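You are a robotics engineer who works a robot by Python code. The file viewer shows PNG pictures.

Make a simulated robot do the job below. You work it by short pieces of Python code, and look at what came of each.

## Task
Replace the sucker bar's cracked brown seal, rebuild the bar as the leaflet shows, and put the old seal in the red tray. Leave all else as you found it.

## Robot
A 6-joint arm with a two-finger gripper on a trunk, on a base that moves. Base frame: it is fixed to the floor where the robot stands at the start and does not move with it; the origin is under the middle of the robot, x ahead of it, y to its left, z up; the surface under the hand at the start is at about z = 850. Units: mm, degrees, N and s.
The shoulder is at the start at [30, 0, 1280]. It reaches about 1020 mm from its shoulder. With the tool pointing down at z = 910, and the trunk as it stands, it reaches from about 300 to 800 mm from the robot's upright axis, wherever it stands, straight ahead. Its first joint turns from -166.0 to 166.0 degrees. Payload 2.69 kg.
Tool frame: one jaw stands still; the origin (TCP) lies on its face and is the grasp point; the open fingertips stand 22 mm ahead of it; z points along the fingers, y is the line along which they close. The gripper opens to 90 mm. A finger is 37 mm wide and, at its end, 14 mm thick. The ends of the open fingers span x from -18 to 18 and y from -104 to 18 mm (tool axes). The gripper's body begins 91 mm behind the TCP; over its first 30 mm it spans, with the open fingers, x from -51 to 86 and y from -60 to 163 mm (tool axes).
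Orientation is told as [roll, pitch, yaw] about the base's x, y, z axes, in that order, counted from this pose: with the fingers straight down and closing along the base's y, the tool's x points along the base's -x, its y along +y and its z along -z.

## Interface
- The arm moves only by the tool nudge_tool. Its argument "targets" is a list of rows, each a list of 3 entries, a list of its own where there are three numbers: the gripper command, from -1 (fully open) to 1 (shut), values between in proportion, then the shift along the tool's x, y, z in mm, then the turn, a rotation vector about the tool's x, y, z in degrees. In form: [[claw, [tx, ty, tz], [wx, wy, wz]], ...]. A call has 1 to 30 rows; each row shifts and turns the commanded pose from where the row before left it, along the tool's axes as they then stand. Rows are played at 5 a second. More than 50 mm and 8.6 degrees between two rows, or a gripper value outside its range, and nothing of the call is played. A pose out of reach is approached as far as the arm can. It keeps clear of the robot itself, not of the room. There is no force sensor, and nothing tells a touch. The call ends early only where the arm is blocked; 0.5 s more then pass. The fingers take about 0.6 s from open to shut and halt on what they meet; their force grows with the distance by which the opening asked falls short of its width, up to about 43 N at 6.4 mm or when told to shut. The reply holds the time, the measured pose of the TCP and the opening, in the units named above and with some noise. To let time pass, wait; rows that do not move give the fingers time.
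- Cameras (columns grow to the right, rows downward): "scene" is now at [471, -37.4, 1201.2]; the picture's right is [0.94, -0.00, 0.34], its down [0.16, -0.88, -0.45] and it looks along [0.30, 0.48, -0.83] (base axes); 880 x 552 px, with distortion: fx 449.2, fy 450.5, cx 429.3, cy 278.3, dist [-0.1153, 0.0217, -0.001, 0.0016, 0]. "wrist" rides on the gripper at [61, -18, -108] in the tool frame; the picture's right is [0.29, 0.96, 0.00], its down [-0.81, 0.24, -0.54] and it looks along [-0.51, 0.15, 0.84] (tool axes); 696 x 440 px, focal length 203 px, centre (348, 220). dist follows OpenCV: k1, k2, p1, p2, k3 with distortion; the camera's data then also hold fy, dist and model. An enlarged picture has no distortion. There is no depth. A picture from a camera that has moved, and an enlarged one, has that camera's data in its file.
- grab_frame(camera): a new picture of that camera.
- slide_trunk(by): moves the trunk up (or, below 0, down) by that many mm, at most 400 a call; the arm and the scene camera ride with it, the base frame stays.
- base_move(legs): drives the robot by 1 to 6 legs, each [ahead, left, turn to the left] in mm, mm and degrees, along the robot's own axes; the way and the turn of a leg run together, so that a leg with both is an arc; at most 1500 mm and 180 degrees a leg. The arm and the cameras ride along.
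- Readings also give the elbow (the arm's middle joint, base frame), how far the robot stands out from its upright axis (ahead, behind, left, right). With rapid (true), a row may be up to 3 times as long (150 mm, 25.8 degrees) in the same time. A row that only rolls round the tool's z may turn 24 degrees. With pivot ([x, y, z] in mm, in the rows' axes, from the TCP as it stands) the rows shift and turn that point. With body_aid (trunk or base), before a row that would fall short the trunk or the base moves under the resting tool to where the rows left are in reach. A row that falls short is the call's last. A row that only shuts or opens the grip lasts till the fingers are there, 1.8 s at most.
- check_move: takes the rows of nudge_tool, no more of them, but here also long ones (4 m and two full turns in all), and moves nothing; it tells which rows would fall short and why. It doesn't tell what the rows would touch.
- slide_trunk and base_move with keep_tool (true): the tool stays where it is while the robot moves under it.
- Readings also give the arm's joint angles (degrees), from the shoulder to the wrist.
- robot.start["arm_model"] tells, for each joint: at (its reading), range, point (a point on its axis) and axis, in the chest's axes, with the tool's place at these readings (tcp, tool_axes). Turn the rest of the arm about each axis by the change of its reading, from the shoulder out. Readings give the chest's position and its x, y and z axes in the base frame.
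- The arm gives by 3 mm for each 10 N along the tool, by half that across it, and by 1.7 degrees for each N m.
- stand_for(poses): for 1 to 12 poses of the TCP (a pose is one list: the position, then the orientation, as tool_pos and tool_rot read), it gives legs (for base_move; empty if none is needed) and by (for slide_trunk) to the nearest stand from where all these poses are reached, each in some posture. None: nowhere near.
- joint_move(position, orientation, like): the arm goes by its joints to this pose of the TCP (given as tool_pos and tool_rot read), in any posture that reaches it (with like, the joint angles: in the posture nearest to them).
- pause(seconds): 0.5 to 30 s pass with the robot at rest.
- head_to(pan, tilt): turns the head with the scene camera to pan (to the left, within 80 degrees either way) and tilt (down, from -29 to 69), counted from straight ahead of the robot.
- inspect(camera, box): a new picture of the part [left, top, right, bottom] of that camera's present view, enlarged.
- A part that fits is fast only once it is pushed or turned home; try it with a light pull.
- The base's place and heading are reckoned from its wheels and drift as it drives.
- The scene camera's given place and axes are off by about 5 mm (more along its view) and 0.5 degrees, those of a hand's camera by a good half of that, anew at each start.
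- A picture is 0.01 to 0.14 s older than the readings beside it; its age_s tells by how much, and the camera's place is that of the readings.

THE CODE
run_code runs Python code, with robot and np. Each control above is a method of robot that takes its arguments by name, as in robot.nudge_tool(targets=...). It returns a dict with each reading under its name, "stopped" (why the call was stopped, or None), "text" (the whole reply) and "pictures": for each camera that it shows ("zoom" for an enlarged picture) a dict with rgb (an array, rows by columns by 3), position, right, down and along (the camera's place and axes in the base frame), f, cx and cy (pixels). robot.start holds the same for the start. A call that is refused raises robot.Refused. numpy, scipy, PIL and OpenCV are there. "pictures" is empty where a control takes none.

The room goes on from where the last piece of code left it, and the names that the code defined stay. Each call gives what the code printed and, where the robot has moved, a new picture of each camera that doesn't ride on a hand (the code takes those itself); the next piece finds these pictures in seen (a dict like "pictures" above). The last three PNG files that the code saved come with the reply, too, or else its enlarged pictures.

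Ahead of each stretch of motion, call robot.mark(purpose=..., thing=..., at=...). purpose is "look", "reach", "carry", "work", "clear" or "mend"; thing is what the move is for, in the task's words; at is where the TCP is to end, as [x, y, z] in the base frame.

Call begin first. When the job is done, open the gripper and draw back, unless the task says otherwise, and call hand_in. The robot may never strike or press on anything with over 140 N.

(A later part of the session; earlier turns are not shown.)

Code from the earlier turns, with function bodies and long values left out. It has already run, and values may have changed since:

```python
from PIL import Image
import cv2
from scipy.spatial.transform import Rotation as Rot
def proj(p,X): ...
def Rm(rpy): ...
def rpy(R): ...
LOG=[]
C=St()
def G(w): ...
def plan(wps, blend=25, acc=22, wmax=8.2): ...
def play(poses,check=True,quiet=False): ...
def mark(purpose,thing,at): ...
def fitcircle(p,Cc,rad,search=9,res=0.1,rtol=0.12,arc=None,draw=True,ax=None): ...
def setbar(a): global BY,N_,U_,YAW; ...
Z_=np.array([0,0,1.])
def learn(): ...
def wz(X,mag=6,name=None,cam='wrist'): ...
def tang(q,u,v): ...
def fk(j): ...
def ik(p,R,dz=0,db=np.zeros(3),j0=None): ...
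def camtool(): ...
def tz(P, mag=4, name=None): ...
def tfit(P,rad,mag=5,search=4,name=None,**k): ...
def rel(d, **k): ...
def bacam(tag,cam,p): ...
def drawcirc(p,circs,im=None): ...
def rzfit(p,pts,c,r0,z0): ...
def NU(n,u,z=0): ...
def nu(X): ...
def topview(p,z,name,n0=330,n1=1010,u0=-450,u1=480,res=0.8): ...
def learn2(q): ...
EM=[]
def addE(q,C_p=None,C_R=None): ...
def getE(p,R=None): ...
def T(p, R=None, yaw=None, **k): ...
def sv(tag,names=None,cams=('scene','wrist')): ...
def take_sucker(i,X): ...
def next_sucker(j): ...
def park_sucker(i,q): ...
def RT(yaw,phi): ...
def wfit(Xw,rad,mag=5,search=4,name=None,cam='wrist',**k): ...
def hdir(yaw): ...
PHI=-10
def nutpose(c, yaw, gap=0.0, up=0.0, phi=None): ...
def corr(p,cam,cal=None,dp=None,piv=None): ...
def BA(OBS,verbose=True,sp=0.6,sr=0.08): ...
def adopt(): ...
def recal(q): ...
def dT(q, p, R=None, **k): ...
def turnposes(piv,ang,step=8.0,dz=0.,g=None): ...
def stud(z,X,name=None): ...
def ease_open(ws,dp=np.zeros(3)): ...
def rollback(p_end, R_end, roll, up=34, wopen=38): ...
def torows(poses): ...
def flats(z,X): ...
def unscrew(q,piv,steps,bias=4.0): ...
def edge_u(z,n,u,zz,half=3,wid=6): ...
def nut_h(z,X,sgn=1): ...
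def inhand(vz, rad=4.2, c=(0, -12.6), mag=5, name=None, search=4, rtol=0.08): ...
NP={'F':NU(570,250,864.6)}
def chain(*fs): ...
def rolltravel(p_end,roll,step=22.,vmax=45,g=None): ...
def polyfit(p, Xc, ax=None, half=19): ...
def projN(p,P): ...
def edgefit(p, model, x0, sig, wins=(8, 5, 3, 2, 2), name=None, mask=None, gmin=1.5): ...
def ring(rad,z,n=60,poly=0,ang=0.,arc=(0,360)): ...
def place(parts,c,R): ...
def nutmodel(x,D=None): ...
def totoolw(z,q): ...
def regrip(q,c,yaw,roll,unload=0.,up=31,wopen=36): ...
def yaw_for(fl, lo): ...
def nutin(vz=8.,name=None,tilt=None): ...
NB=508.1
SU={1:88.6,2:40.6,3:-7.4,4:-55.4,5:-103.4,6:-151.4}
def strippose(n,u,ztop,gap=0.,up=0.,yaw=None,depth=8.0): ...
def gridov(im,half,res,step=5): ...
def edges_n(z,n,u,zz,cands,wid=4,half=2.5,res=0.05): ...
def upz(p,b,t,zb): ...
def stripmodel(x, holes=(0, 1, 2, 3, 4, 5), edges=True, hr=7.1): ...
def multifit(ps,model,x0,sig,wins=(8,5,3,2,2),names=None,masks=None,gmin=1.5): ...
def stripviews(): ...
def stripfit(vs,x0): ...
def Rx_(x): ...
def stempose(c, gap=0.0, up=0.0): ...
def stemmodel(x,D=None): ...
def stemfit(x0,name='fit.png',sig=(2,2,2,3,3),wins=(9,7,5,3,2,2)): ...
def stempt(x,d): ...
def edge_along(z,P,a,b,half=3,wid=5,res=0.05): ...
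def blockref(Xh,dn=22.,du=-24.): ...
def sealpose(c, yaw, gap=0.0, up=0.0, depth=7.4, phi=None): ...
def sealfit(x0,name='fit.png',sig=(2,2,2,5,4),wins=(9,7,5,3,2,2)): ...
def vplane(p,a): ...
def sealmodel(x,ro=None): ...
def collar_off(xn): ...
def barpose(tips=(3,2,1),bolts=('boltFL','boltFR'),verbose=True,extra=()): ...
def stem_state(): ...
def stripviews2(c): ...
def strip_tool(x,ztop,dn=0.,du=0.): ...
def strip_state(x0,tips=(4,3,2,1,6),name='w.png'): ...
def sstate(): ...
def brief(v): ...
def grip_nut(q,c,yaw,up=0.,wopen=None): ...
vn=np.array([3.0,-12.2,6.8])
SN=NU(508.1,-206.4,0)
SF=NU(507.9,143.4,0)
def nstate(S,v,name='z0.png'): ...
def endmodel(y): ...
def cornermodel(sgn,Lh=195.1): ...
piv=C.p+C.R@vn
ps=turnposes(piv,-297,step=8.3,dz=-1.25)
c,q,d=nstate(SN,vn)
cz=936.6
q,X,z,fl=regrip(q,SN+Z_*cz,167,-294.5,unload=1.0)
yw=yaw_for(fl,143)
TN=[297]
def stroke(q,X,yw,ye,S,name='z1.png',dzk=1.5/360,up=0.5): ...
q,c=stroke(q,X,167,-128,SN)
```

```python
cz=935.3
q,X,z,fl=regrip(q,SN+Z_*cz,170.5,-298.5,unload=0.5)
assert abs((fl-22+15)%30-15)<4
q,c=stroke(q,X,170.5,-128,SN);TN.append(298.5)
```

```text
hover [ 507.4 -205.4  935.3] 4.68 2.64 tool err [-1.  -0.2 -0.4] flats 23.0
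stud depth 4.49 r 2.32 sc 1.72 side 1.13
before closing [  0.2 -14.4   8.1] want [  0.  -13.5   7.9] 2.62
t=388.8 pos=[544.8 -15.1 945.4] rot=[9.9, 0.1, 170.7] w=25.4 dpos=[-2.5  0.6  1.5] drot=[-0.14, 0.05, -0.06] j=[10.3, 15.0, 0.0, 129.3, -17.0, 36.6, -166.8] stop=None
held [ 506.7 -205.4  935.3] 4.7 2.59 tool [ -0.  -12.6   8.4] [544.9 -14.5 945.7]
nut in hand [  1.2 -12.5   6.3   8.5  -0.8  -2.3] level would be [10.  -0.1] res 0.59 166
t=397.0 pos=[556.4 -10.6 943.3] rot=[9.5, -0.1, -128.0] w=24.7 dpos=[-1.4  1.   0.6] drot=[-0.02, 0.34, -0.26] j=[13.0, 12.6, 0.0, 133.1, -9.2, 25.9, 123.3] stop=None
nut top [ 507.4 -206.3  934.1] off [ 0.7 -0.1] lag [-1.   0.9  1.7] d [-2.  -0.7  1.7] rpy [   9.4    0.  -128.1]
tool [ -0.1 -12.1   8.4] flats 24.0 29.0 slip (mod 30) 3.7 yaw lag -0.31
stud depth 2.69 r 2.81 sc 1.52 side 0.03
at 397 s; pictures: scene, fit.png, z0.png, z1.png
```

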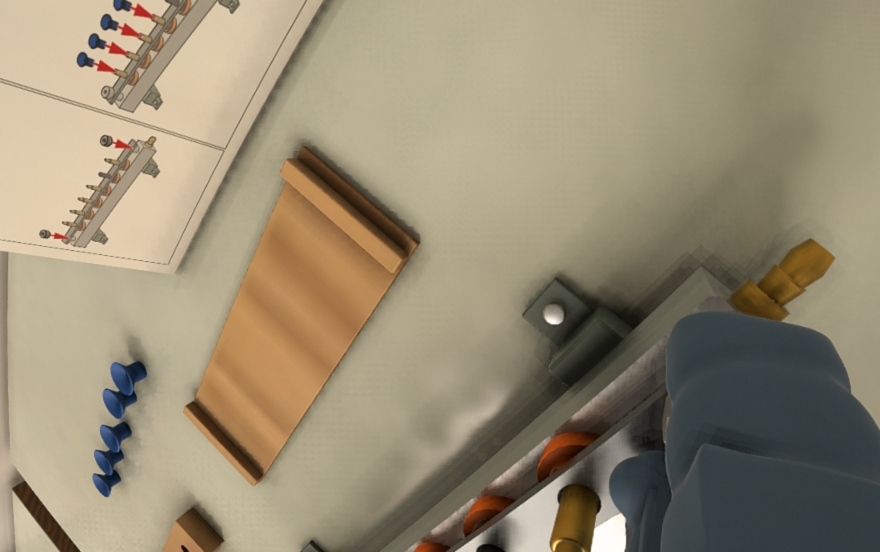

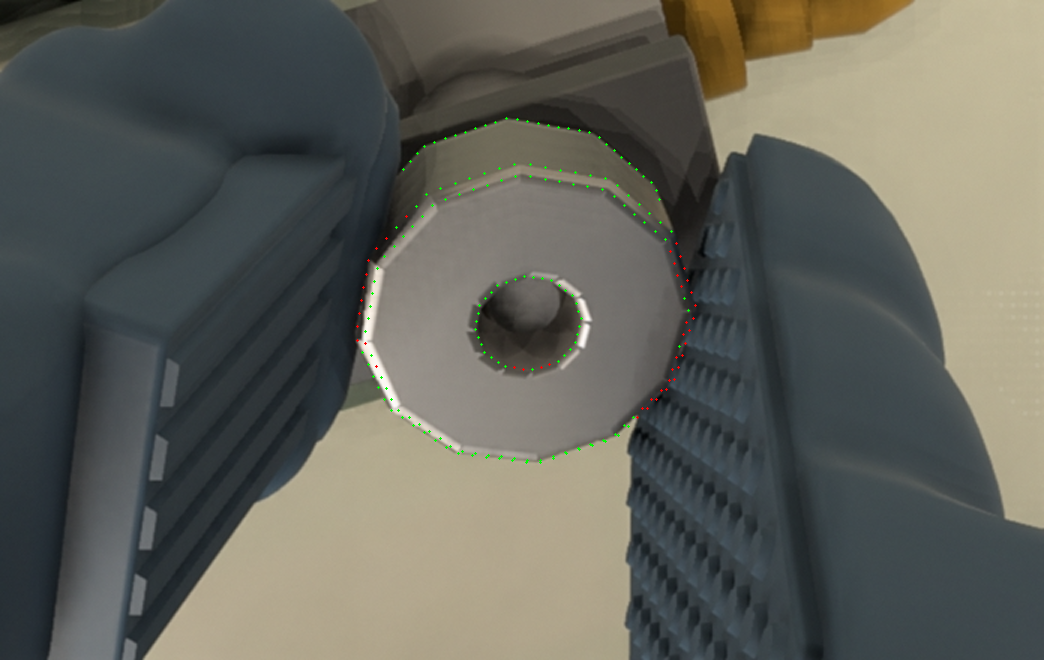

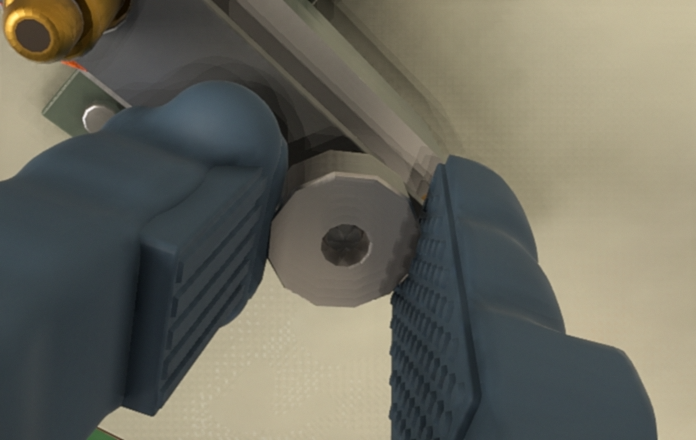

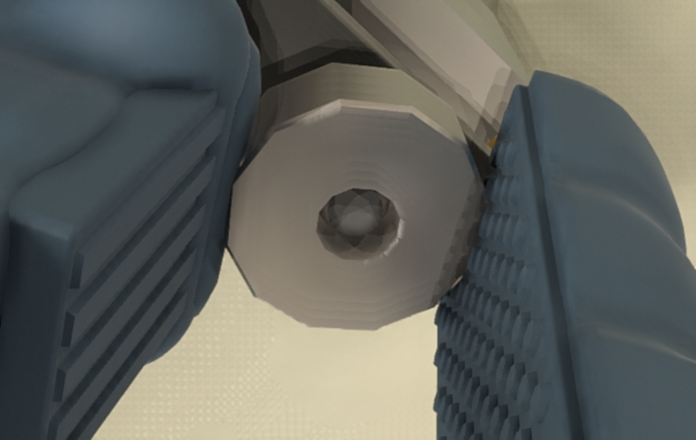

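```python
cz=934.2
q,X,z,fl=regrip(q,SN+Z_*cz,170.5,-298.5,unload=0.3)
q,c=stroke(q,X,170.5,-128,SN,up=0.3);TN.append(298.5)
```

```text
hover [ 507.4 -207.4  934.2] 4.39 2.64 tool err [ 1.1 -0.3  1. ] flats 29.0
stud depth 3.44 r 2.98 sc 2.14 side 0.03
before closing [  1.2 -13.9   5.9] want [  0.  -13.5   7.7] 2.66
t=404.8 pos=[545.4 -16.5 942.2] rot=[10.0, 0.0, 170.1] w=26.6 dpos=[-1.   1.2  0.7] drot=[-0.54, -0.04, -2.98] j=[10.4, 15.3, 0.0, 129.3, -17.0, 36.5, -166.4] stop=None
held [ 506.8 -204.8  934.2] 4.64 2.61 tool [  1.3 -13.3   5.7] [543.3 -14.8 942.1]
nut in hand [  1.6 -13.3   4.7   7.3   2.1  -9.3] level would be [9.9 0.1] res 0.6 177
t=412.9 pos=[556.2 -12.1 941.4] rot=[9.1, -0.5, -128.0] w=26.4 dpos=[-2.1  1.8  1.2] drot=[-0.09, 0.53, -2.59] j=[12.9, 13.2, 0.0, 132.7, -10.1, 26.4, 124.1] stop=None
nut top [ 507.8 -206.   934.4] off [ 0.3 -0.4] lag [-0.8  2.   1.9] d [-1.4 -0.6  1.3] rpy [   9.1   -0.5 -128. ]
tool [  1.7 -13.    5.7] flats 29.0 2.0 slip (mod 30) 1.1 yaw lag -2.62
stud depth 2.12 r 3.03 sc 1.88 side 0.03
at 413 s; pictures: scene, fit.png, z0.png, z1.png
```

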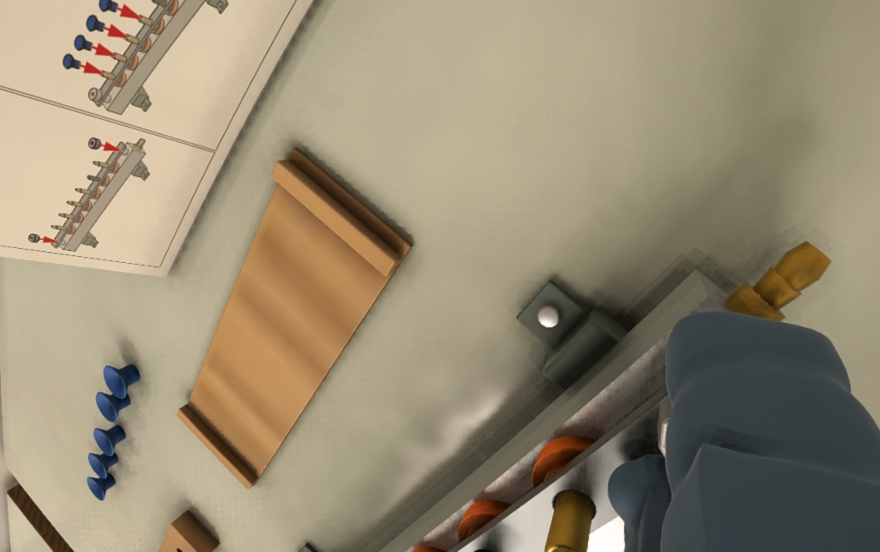

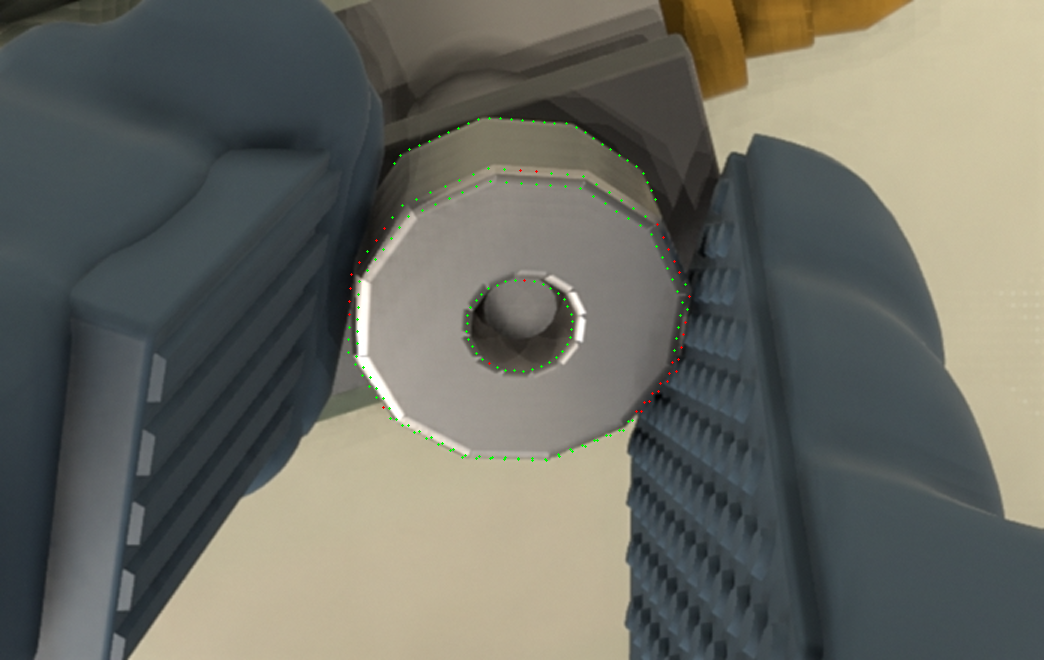

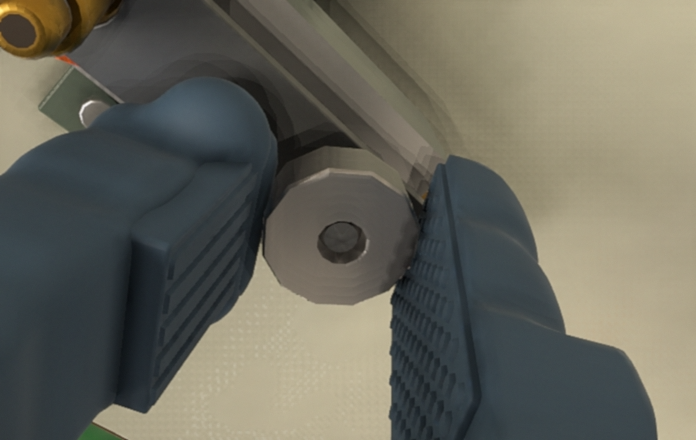

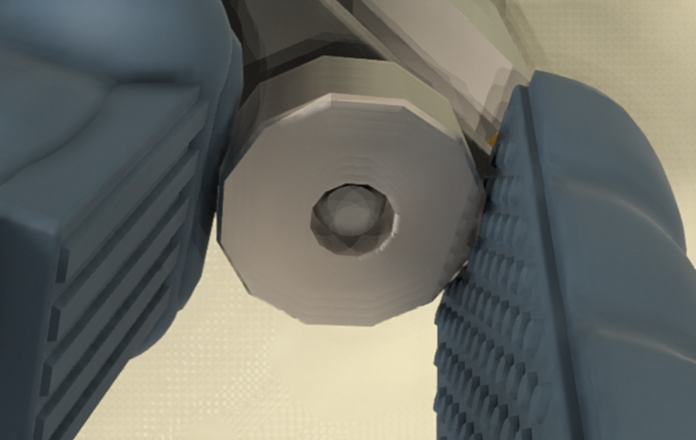

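```python
for p,R,g,r in LOG[-22:]:
    e=Rot.from_matrix(Rm(r['tool_rot'])@R.T).as_rotvec(degrees=True)
    print(r['time_s'],np.round(np.array(r['tool_pos'])-p,1),np.round(e,2).tolist(),r['tool_rot'],r['joint angles'][-1],r['stopped'])
print(C.last['text'][:900])
print([np.round(e[3],2).tolist() for e in EM[-6:]])
```

```text
357.4 [-0.2  3.   0.4] [0.01, 0.19, -0.23] [9.8, 0.0, 169.6] -166.7 None
358.1 [-0.6  1.3  2.4] [0.02, 0.29, -0.23] [9.8, -0.1, 169.6] -166.4 None
364.6 [-0.1  1.6  2.6] [-0.12, 0.15, -0.23] [9.6, 0.1, -77.9] 51.5 None
366.1 [-0.6  1.2  1.3] [0.13, -0.01, -0.23] [9.7, 0.3, -127.4] 121.5 None
367.0 [-0.4  0.6  1.7] [0.03, 0.19, -0.13] [9.6, 0.1, -127.3] 122.0 None
371.1 [-1.1  2.4  3.4] [-0.13, 0.04, 0.09] [9.9, 0.3, 167.2] -166.1 None
372.3 [0.1 1.3 2.2] [-0.27, 0.33, -0.2] [10.1, -0.2, 166.6] -163.5 None
373.2 [-1.4  0.2  0.7] [-0.34, 0.45, -0.2] [10.2, -0.3, 166.6] -163.1 None
379.6 [-0.7  0.6  2.2] [-0.19, 0.13, 0.03] [9.6, -0.1, -79.0] 54.3 None
381.2 [-1.3 -0.1  0.8] [-0.08, 0.65, 0.0] [9.3, -0.4, -128.2] 124.1 None
382.1 [-0.7  0.5  2.8] [0.25, 0.26, 0.0] [9.4, 0.1, -128.2] 123.3 None
386.9 [-1.   1.3  1.4] [-0.24, -0.07, -0.34] [10.0, 0.3, 170.1] -168.6 None
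387.9 [-2.   2.2  0.5] [-0.12, 0.15, -0.06] [9.9, 0.0, 170.7] -167.2 None
388.8 [-2.5  0.6  1.5] [-0.14, 0.05, -0.06] [9.9, 0.1, 170.7] -166.8 None
395.3 [-1.1  0.2  1.6] [0.1, 0.38, -0.31] [9.4, 0.3, -78.3] 52.7 None
397.0 [-1.4  1.   0.6] [-0.02, 0.34, -0.26] [9.5, -0.1, -128.0] 123.3 None
398.4 [-0.7  0.9  0.8] [-0.02, 0.34, -0.26] [9.5, -0.1, -128.0] 123.2 None
402.5 [-1.   2.9  1.4] [-0.53, 0.06, -2.62] [10.3, 0.2, 168.0] -166.1 None
403.9 [-2.   3.4  2.4] [-0.34, -0.07, -2.98] [9.8, 0.0, 170.1] -166.8 None
404.8 [-1.   1.2  0.7] [-0.54, -0.04, -2.98] [10.0, 0.0, 170.1] -166.4 None
411.2 [-1.8 -0.2  1.8] [-0.21, 0.54, -2.93] [8.9, -0.2, -78.6] 54.8 None
412.9 [-2.1  1.8  1.2] [-0.09, 0.53, -2.59] [9.1, -0.5, -128.0] 124.1 None
time_s: 412.9
tool_pos: [556.2, -12.1, 941.4]
tool_rot: [9.1, -0.5, -128.0]
gripper_width: 26.4
joint angles: [12.9, 13.2, 0.0, 132.7, -10.1, 26.4, 124.1]
elbow: [291.1, 67.9, 1466.1]
joints allow a turn about the tool's z of: [40.0, -290.0]
trunk travel left (down, up): [-149.0, 391.0]
robot x, y, heading: [132.1, 95.0, 0.2]
stands out: [528.0, 270.0, 270.0, 270.0]
chest position: [133.4, 94.7, 1078.8]
chest axes: [[1.0, 0.0051, -0.0017], [-0.0051, 1.0, 0.0009], [0.0017, -0.0009, 1.0]]
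head pan, tilt: [24.9, 27.9]
[[0.02, 0.36, 0.0], [-0.03, 0.43, -0.03], [-0.16, 0.4, -0.2], [-0.22, 0.11, 0.2], [-0.22, 0.17, -0.26], [-0.53, -0.03, -2.58]]
at 413 s; pictures: none, as the robot has not moved
```

```python
C.R=Rot.from_euler('z',-2.55,degrees=True).as_matrix()@C.R
e=EM[-1];EM[-1]=(e[0],e[1],e[2],e[3]+np.array([0,0,2.5]))
cz=933.1
q,X,z,fl=regrip(q,SN+Z_*cz,152,-280,unload=0.3)
print(C.last['tool_rot'],rpy(C.R))
yw=yaw_for(fl,138);print(yw)
```

```text
hover [ 506.7 -205.4  933.1] 4.62 2.82 tool err [-1.1  1.7  0.9] flats 0.0
stud depth 2.42 r 3.00 sc 2.83 side 0.15
[10.0, 0.2, 151.8] [  9.7  -0.  152.1]
150.0
at 418 s; pictures: scene, h.png
```

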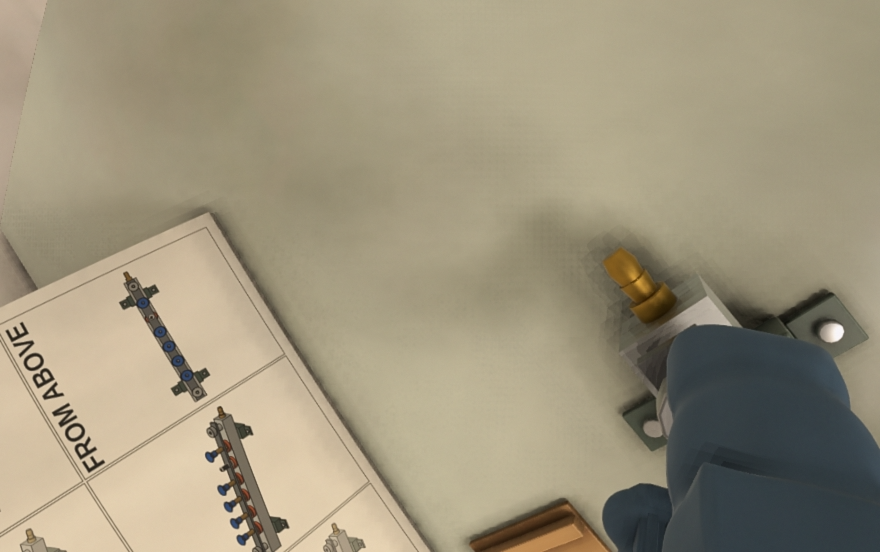

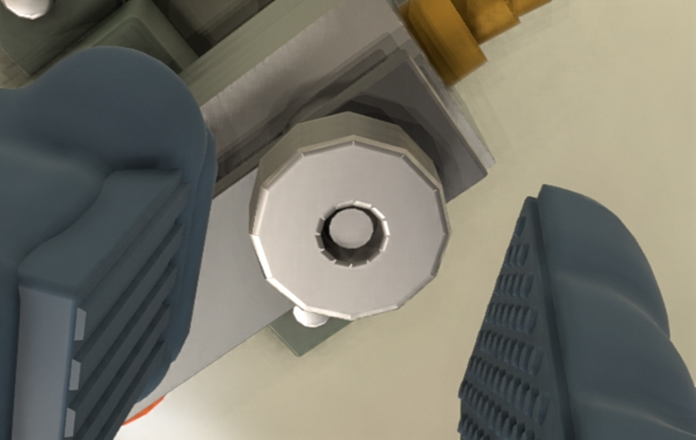

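```python
def nut_obs(v,name=None):
    q=tz(v,6,name);z=wz(q['tp']+q['tR']@v,6);X,rr,o,sc=fitcircle(z,q['tp']+q['tR']@v,4.3,search=2.5,rtol=.1)
    f=flats(z,X);y=rpy(q['tR'])[2];rel=(f-y-90+15)%30-15;lag=(y-rpy(C.R)[2]+180)%360-180
    print(f"yaw {y:.1f} flats {f} rel {rel:.1f} yawlag {lag:.2f} w {C.last['gripper_width']} tool {q['tR'].T@(X-q['tp'])}",end=' ');stud(z,X)
    return q,f,rel,y
q,X,z,piv=grip_nut(q,X,150,up=0.6)
v0=q['tR'].T@(X-q['tp']);q,f,rel0,y=nut_obs(v0)
ps=turnposes(piv,-200,step=8.3,dz=-200*1.25/360)
mark('work','nut',turnposes(piv,-270)[-1][0]);play(ps,quiet=True);piv=piv-Z_*200*1.25/360
q,f,rel,y=nut_obs(v0,'z1.png')
```

```text
before closing [  1.1 -14.6   6. ] want [ -0.  -13.5   8. ] 2.81
t=419.8 pos=[541.5 -13.3 941.2] rot=[10.2, -0.3, 149.8] w=25.5 dpos=[-2.1  2.9  0.7] drot=[-0.42, 0.34, -0.27] j=[10.5, 16.7, 0.0, 127.4, -14.6, 40.5, -148.6] stop=None
held [ 508.  -205.1  933.1] 4.68 2.81 tool [  0.9 -12.6   6.3] [541.4 -12.2 941.5]
yaw 149.9 flats 29.0 rel -0.9 yawlag -0.18 w 25.5 tool [  0.9 -12.5   6.3] stud depth 2.12 r 2.96 sc 2.81 side 0.23
yaw -50.4 flats 4.0 rel -5.6 yawlag -0.43 w 25.3 tool [  1.8 -12.3   6.4] stud depth 1.05 r 2.95 sc 2.77 side 0.02
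at 425 s; pictures: scene, z0.png, z1.png
```

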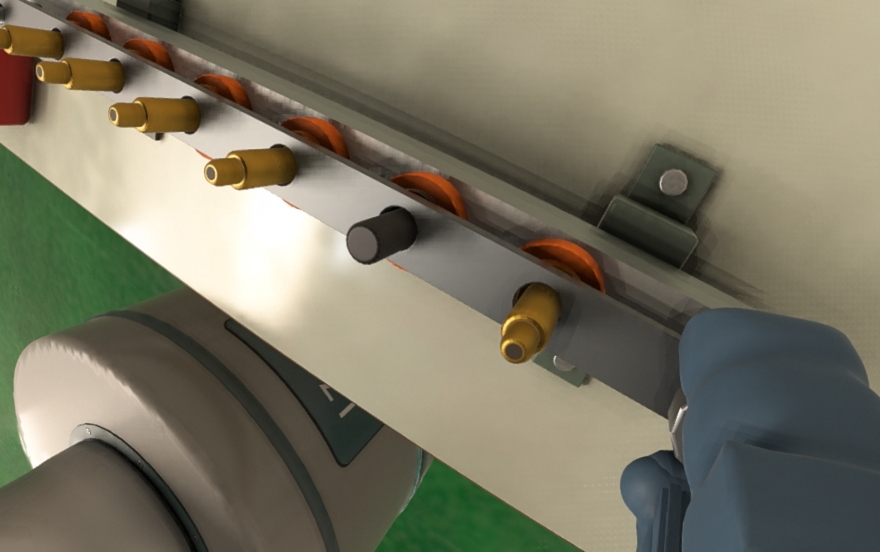

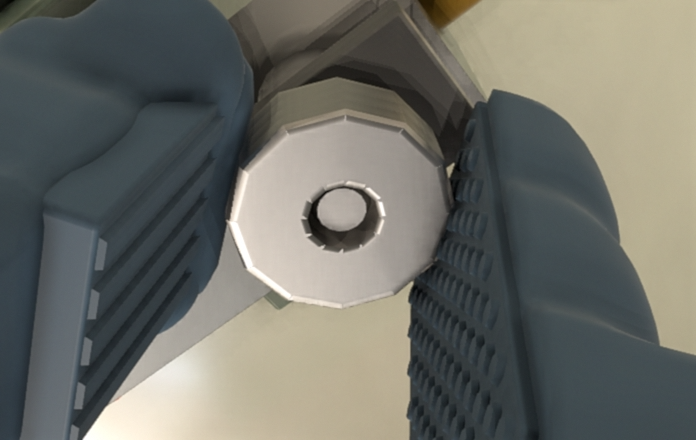

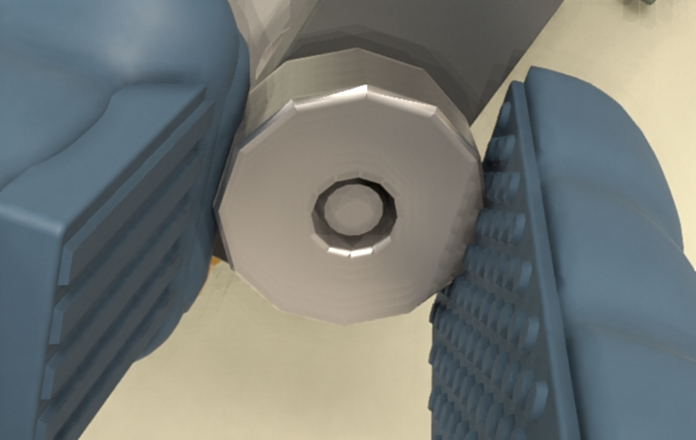

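```python
def tighten(piv,v0,f,y,ymin,step=20,name='z1.png'):
    while y-step>=ymin:
        play(turnposes(piv,-step,step=7,dz=-step*1.25/360),quiet=True);piv=piv-Z_*step*1.25/360
        q,f1,rel,y1=nut_obs(v0,name);dy=(y1-y+180)%360-180
        turned=(f-f1+5)%30-5;print('   nut turned',turned,'hand',round(-dy,1));f=f1;y=y+dy
        if turned<step*0.5: return q,piv,f,y,True
    return q,piv,f,y,False
q,piv,f,y,ok=tighten(piv,v0,f,y,-131);print(ok)
```

```text
yaw -70.7 flats 13.0 rel -6.3 yawlag -0.74 w 25.3 tool [  1.8 -12.2   6.4] stud depth 0.97 r 2.96 sc 2.39 side 0.03
   nut turned 21.0 hand 20.3
yaw -90.5 flats 22.0 rel -7.5 yawlag -0.60 w 25.3 tool [  1.8 -12.2   6.4] stud depth 0.94 r 2.96 sc 2.50 side 0.03
   nut turned 21.0 hand 19.9
yaw -110.0 flats 5.0 rel -5.0 yawlag -0.06 w 25.3 tool [  1.8 -12.2   6.4] stud depth 0.93 r 2.95 sc 2.69 side 0.03
   nut turned 17.0 hand 19.5
yaw -129.4 flats 15.0 rel -5.6 yawlag 0.54 w 25.3 tool [  1.7 -12.2   6.4] stud depth 0.97 r 2.95 sc 2.28 side 0.01
   nut turned 20.0 hand 19.4
False
at 429 s; pictures: scene, z1.png
```

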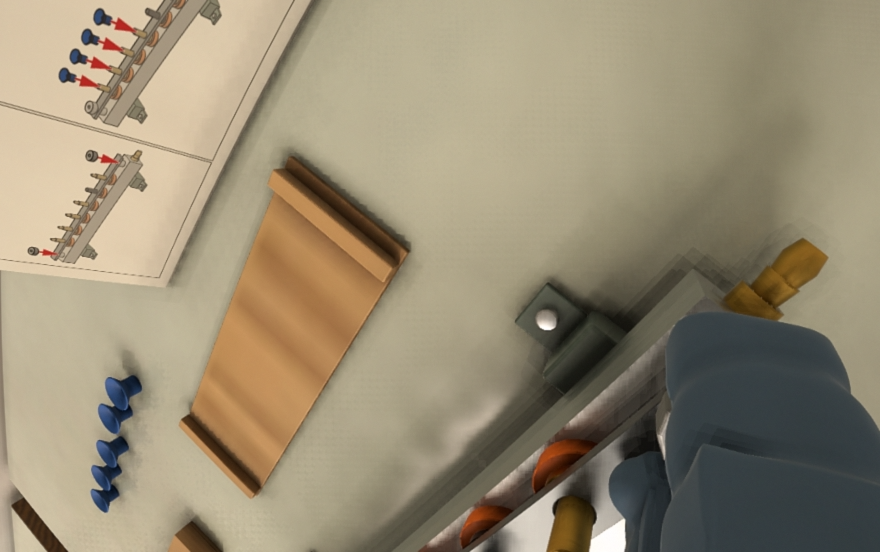

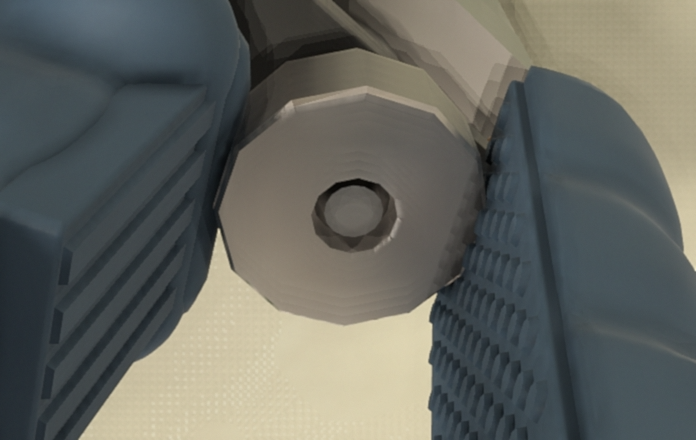

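```python
qq=tz([0,-40,-10],1.6,'z0.png')
def backp(q,u,v,x0):
    r=q['along']+q['right']*(u-q['cx'])/q['f']+q['down']*(v-q['cy'])/q['f'];t=(x0-q['position'][0])/r[0];return q['position']+t*r
o=np.ascontiguousarray(qq['rgb']).copy()
for x0,col in((0,(255,0,0)),(15,(0,255,0))):
  for zz in(10,0,-10,-20,-30):
    for yy in range(-30,-81,-10):
        u,v=proj(qq,np.array([x0,yy,zz]));cv2.circle(o,(int(u),int(v)),2,col,-1)
        if yy==-50: cv2.putText(o,str(zz),(int(u)+3,int(v)-3),0,.35,col)
Image.fromarray(cv2.resize(o,None,fx=2,fy=2)).save('z0.png')
for dy in(0,-15,-30):
    ps=turnposes(piv,dy-0.01);p,R,_=ps[-1];e=qq['tp']-C.p
    print(dy,[R.T@(NU(NB,SU[6],zz)-p-e) for zz in(948.4,938.9,925)])
```

```text
0 [array([ 28.2, -56.3, -18.9]), array([ 28.2, -57.9,  -9.5]), array([ 28.2, -60.2,   4.2])]
-15 [array([ 15. , -61.7, -19.8]), array([ 15. , -63.3, -10.4]), array([ 15.1, -65.6,   3.3])]
-30 [array([  0.8, -63.5, -20. ]), array([  0.8, -65.1, -10.7]), array([  0.9, -67.4,   3. ])]
at 429 s; pictures: z0.png
```

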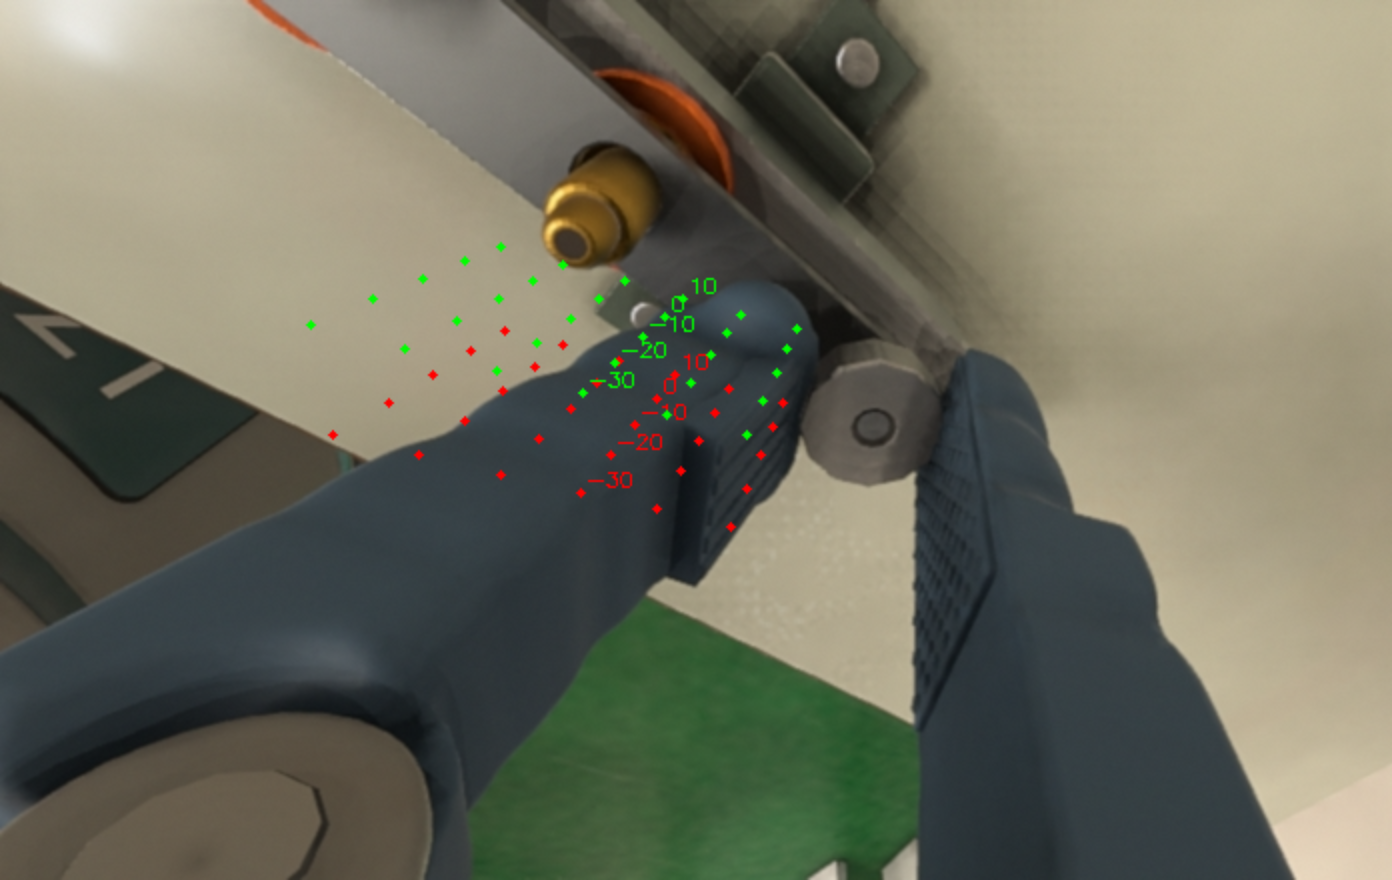

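```python
q,piv,f,y,ok=tighten(piv,v0,f,y,-147,step=16);print(ok,C.last['stopped'])
```

```text
yaw -145.2 flats 12.0 rel 7.2 yawlag 0.74 w 26.3 tool [  1.  -12.9   6.3] stud depth 0.96 r 2.94 sc 2.28 side 0.01
   nut turned 3.0 hand 15.8
True None
at 430 s; pictures: scene, z1.png
```

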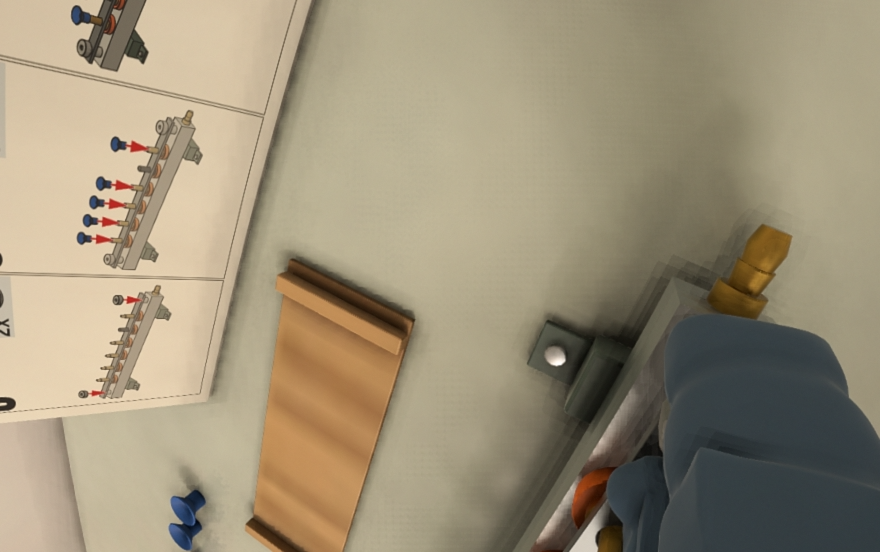

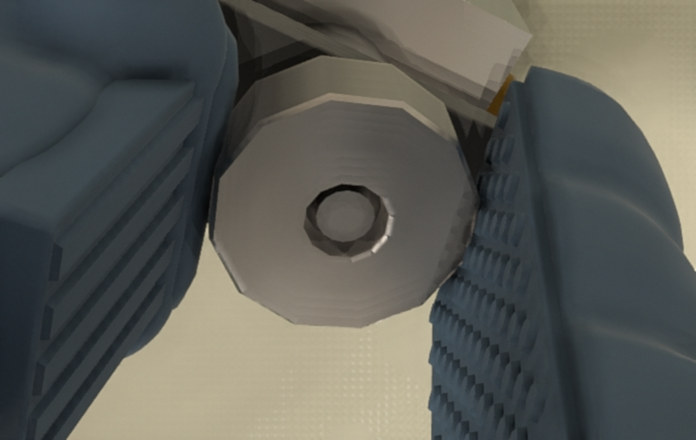

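```python
mark('clear','nut',C.p+Z_*50)
play([(C.p,C.R,G(w)) for w in(23,27,29.5)],check=False,quiet=True)
h=hdir(-145);p0=C.p.copy();cF=np.array(NP['F'])
ph,Rh=nutpose(cF,141.7,gap=4,up=20)
ps0=plan([dict(p=p0+h*2+Z_*2,v=4,b=1.5),dict(p=p0+h*2+Z_*48,v=25,b=14),
   dict(p=NU(515,-130,1005),R=RT(-75,PHI),w=38,b=40),dict(p=NU(520,-10,1008),R=RT(0,PHI),b=40),dict(p=NU(530,120,1005),R=RT(70,PHI),b=40),
   T(ph+Z_*85-U_*15,R=RT(125,PHI),b=40),T(ph,R=Rh,v=30)])
print(len(ps0),[np.round(nu(p[0]+p[1]@[0,0,22])).tolist() for p in ps0[::3]])
mark('reach','nut',nutpose(cF,141.7)[0])
play(ps0)
X,rr,sc,q,o,z=wfit(cF,4.2,mag=5,search=6,name='h.png',rtol=.05);addE(q)
fl=flats(z,X);print('hover',nu(X),round(rr,2),round(sc,2),'tool err',q['tp']-ph,'flats',fl,yaw_for(fl,127))
```

```text
40 [[511.0, -226.0, 922.0], [512.0, -214.0, 968.0], [515.0, -182.0, 974.0], [518.0, -149.0, 979.0], [519.0, -113.0, 983.0], [521.0, -73.0, 985.0], [521.0, -33.0, 986.0], [522.0, 8.0, 986.0], [524.0, 53.0, 985.0], [526.0, 97.0, 984.0], [532.0, 141.0, 978.0], [542.0, 187.0, 968.0], [551.0, 226.0, 942.0], [552.0, 242.0, 873.0]]
t=441.0 pos=[428.9 435.1 894.7] rot=[10.0, 0.4, 141.6] w=38.7 dpos=[2.5 3.5 0.3] drot=[-0.32, -0.1, -0.1] j=[-51.8, 28.4, 0.0, 117.4, -0.5, 44.1, -89.0] stop=None
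hover [569.4 253.3 864.6] 4.66 2.55 tool err [3.3 2.4 0.6] flats 14.0 134.0
at 441 s; pictures: scene, h.png
```

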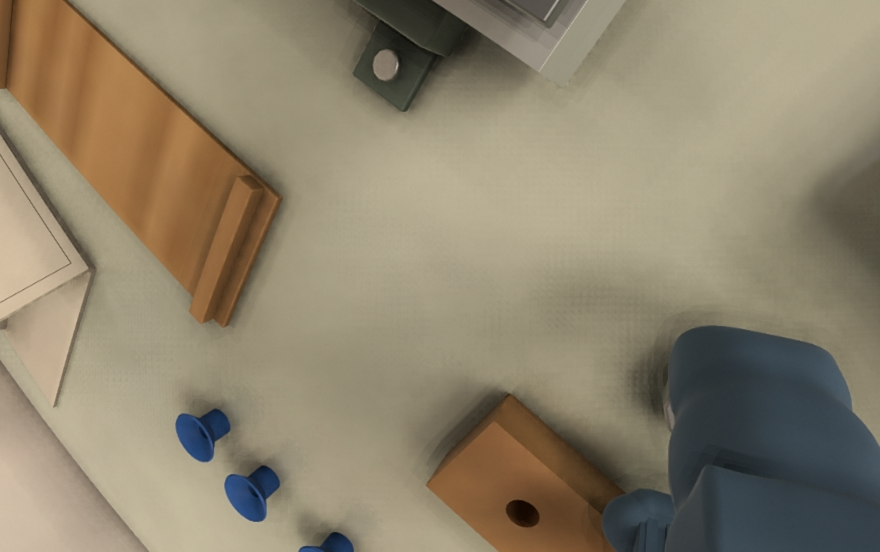

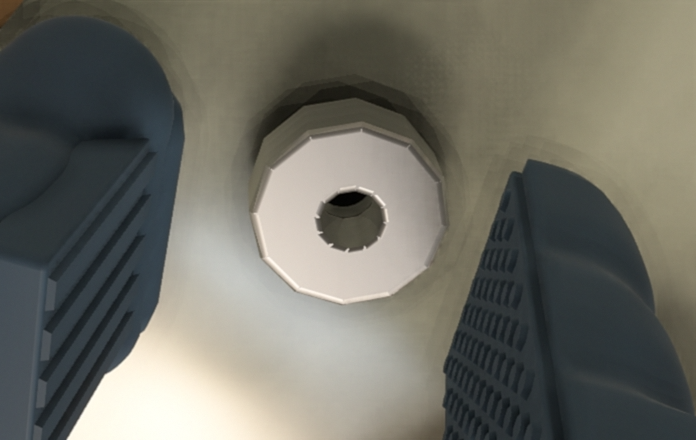

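```python
q,X,z,piv=grip_nut(q,X,134,up=1.0,wopen=35)
vF=q['tR'].T@(X-q['tp'])
xn,qn=nutin(vz=7.)
```

```text
before closing [ -0.3 -14.3   6.7] want [  0.  -13.6   8.4] 2.81
t=442.9 pos=[428.  437.5 873.9] rot=[9.8, 0.0, 133.7] w=26.9 dpos=[ 2.1  3.2 -0.9] drot=[-0.25, -0.16, -0.42] j=[-51.1, 30.9, 0.0, 117.5, 2.0, 41.1, -83.9] stop=None
held [570.6 253.1 864.6] 4.69 2.77 tool [  0.1 -13.    5.6] [428.  437.9 872.3]
nut in hand [  0.3 -12.9   5.4  10.5   1.3  29.5] level would be [9.7 0.1] res 0.51 191
at 443 s; pictures: scene, z0.png, fit.png
```

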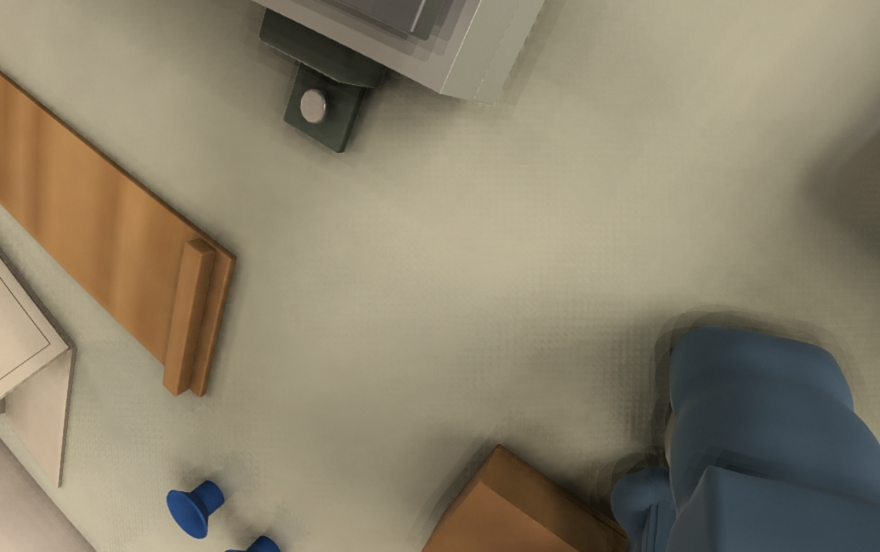

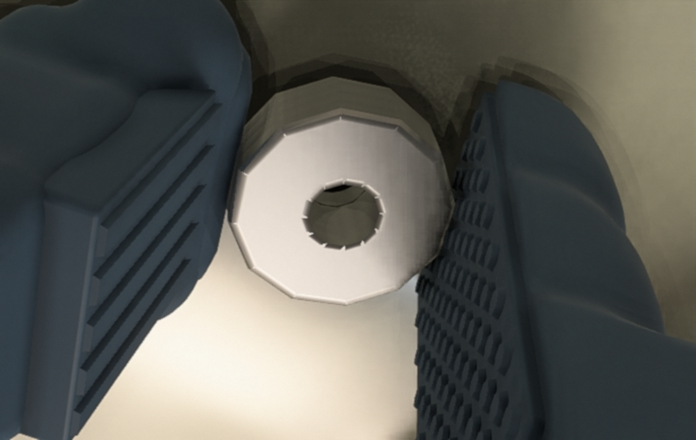

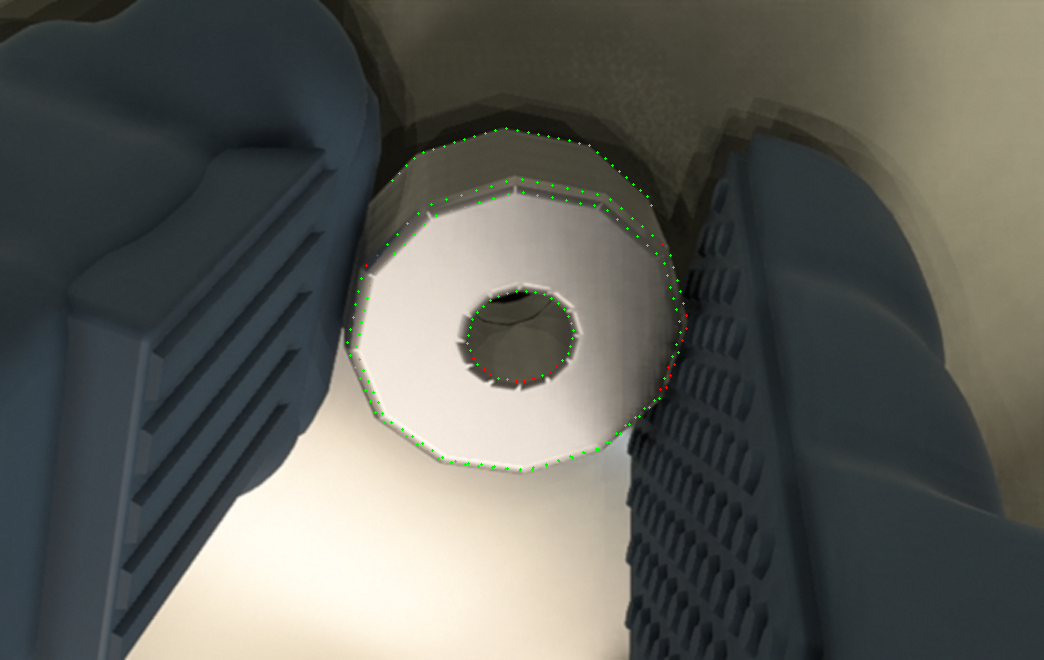

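```python
vF=np.array([-0.25,-12.95,6.4])
Rn=RT(222,PHI);ph=SF+Z_*949-Rn@vF
mark('carry','nut',SF+Z_*938-Rn@vF)
ps=plan([dict(p=C.p+Z_*55-U_*8,R=RT(152,PHI),v=25,b=25),T(ph+Z_*16+(N_*20+U_*32),R=RT(204,PHI),v=30,b=20),T(ph+Z_*9,R=Rn,v=20,b=6),T(ph,R=Rn,v=6)],acc=16)
print([np.round(nu(p[0]+p[1]@vF)).tolist() for p in ps])
play(ps)
c,q,d=nstate(SF,vF);addE(q)
xn,qn=nutin(vz=7.)
Image.fromarray(robot.grab_frame(camera='wrist')['pictures']['wrist']['rgb']).resize((1392,880)).save('w.png')
```

```text
[[566.0, 250.0, 879.0], [566.0, 247.0, 903.0], [562.0, 240.0, 921.0], [559.0, 232.0, 930.0], [554.0, 221.0, 937.0], [549.0, 210.0, 943.0], [544.0, 199.0, 950.0], [539.0, 188.0, 957.0], [532.0, 176.0, 961.0], [524.0, 162.0, 962.0], [514.0, 147.0, 959.0], [510.0, 142.0, 955.0], [510.0, 141.0, 949.0]]
t=446.0 pos=[433.9 316.1 956.5] rot=[10.5, -0.2, -138.6] w=26.9 dpos=[ 4.4  4.8 -0.9] drot=[-0.58, -0.11, -0.55] j=[-46.0, 8.8, 0.0, 136.1, -17.3, 37.4, -161.2] stop=None
nut top [514.1 144.8 947.7] off [-6.2 -1.4] lag [ 4.2  3.4 -1. ] d [-0. -0.  0.] rpy [  10.5   -0.2 -138.6]
nut in hand [  0.7 -13.1   4.6  10.1  -0.4  -0.2] level would be [10.5  0.2] res 0.49 170
at 446 s; pictures: scene, z0.png, fit.png, w.png
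```

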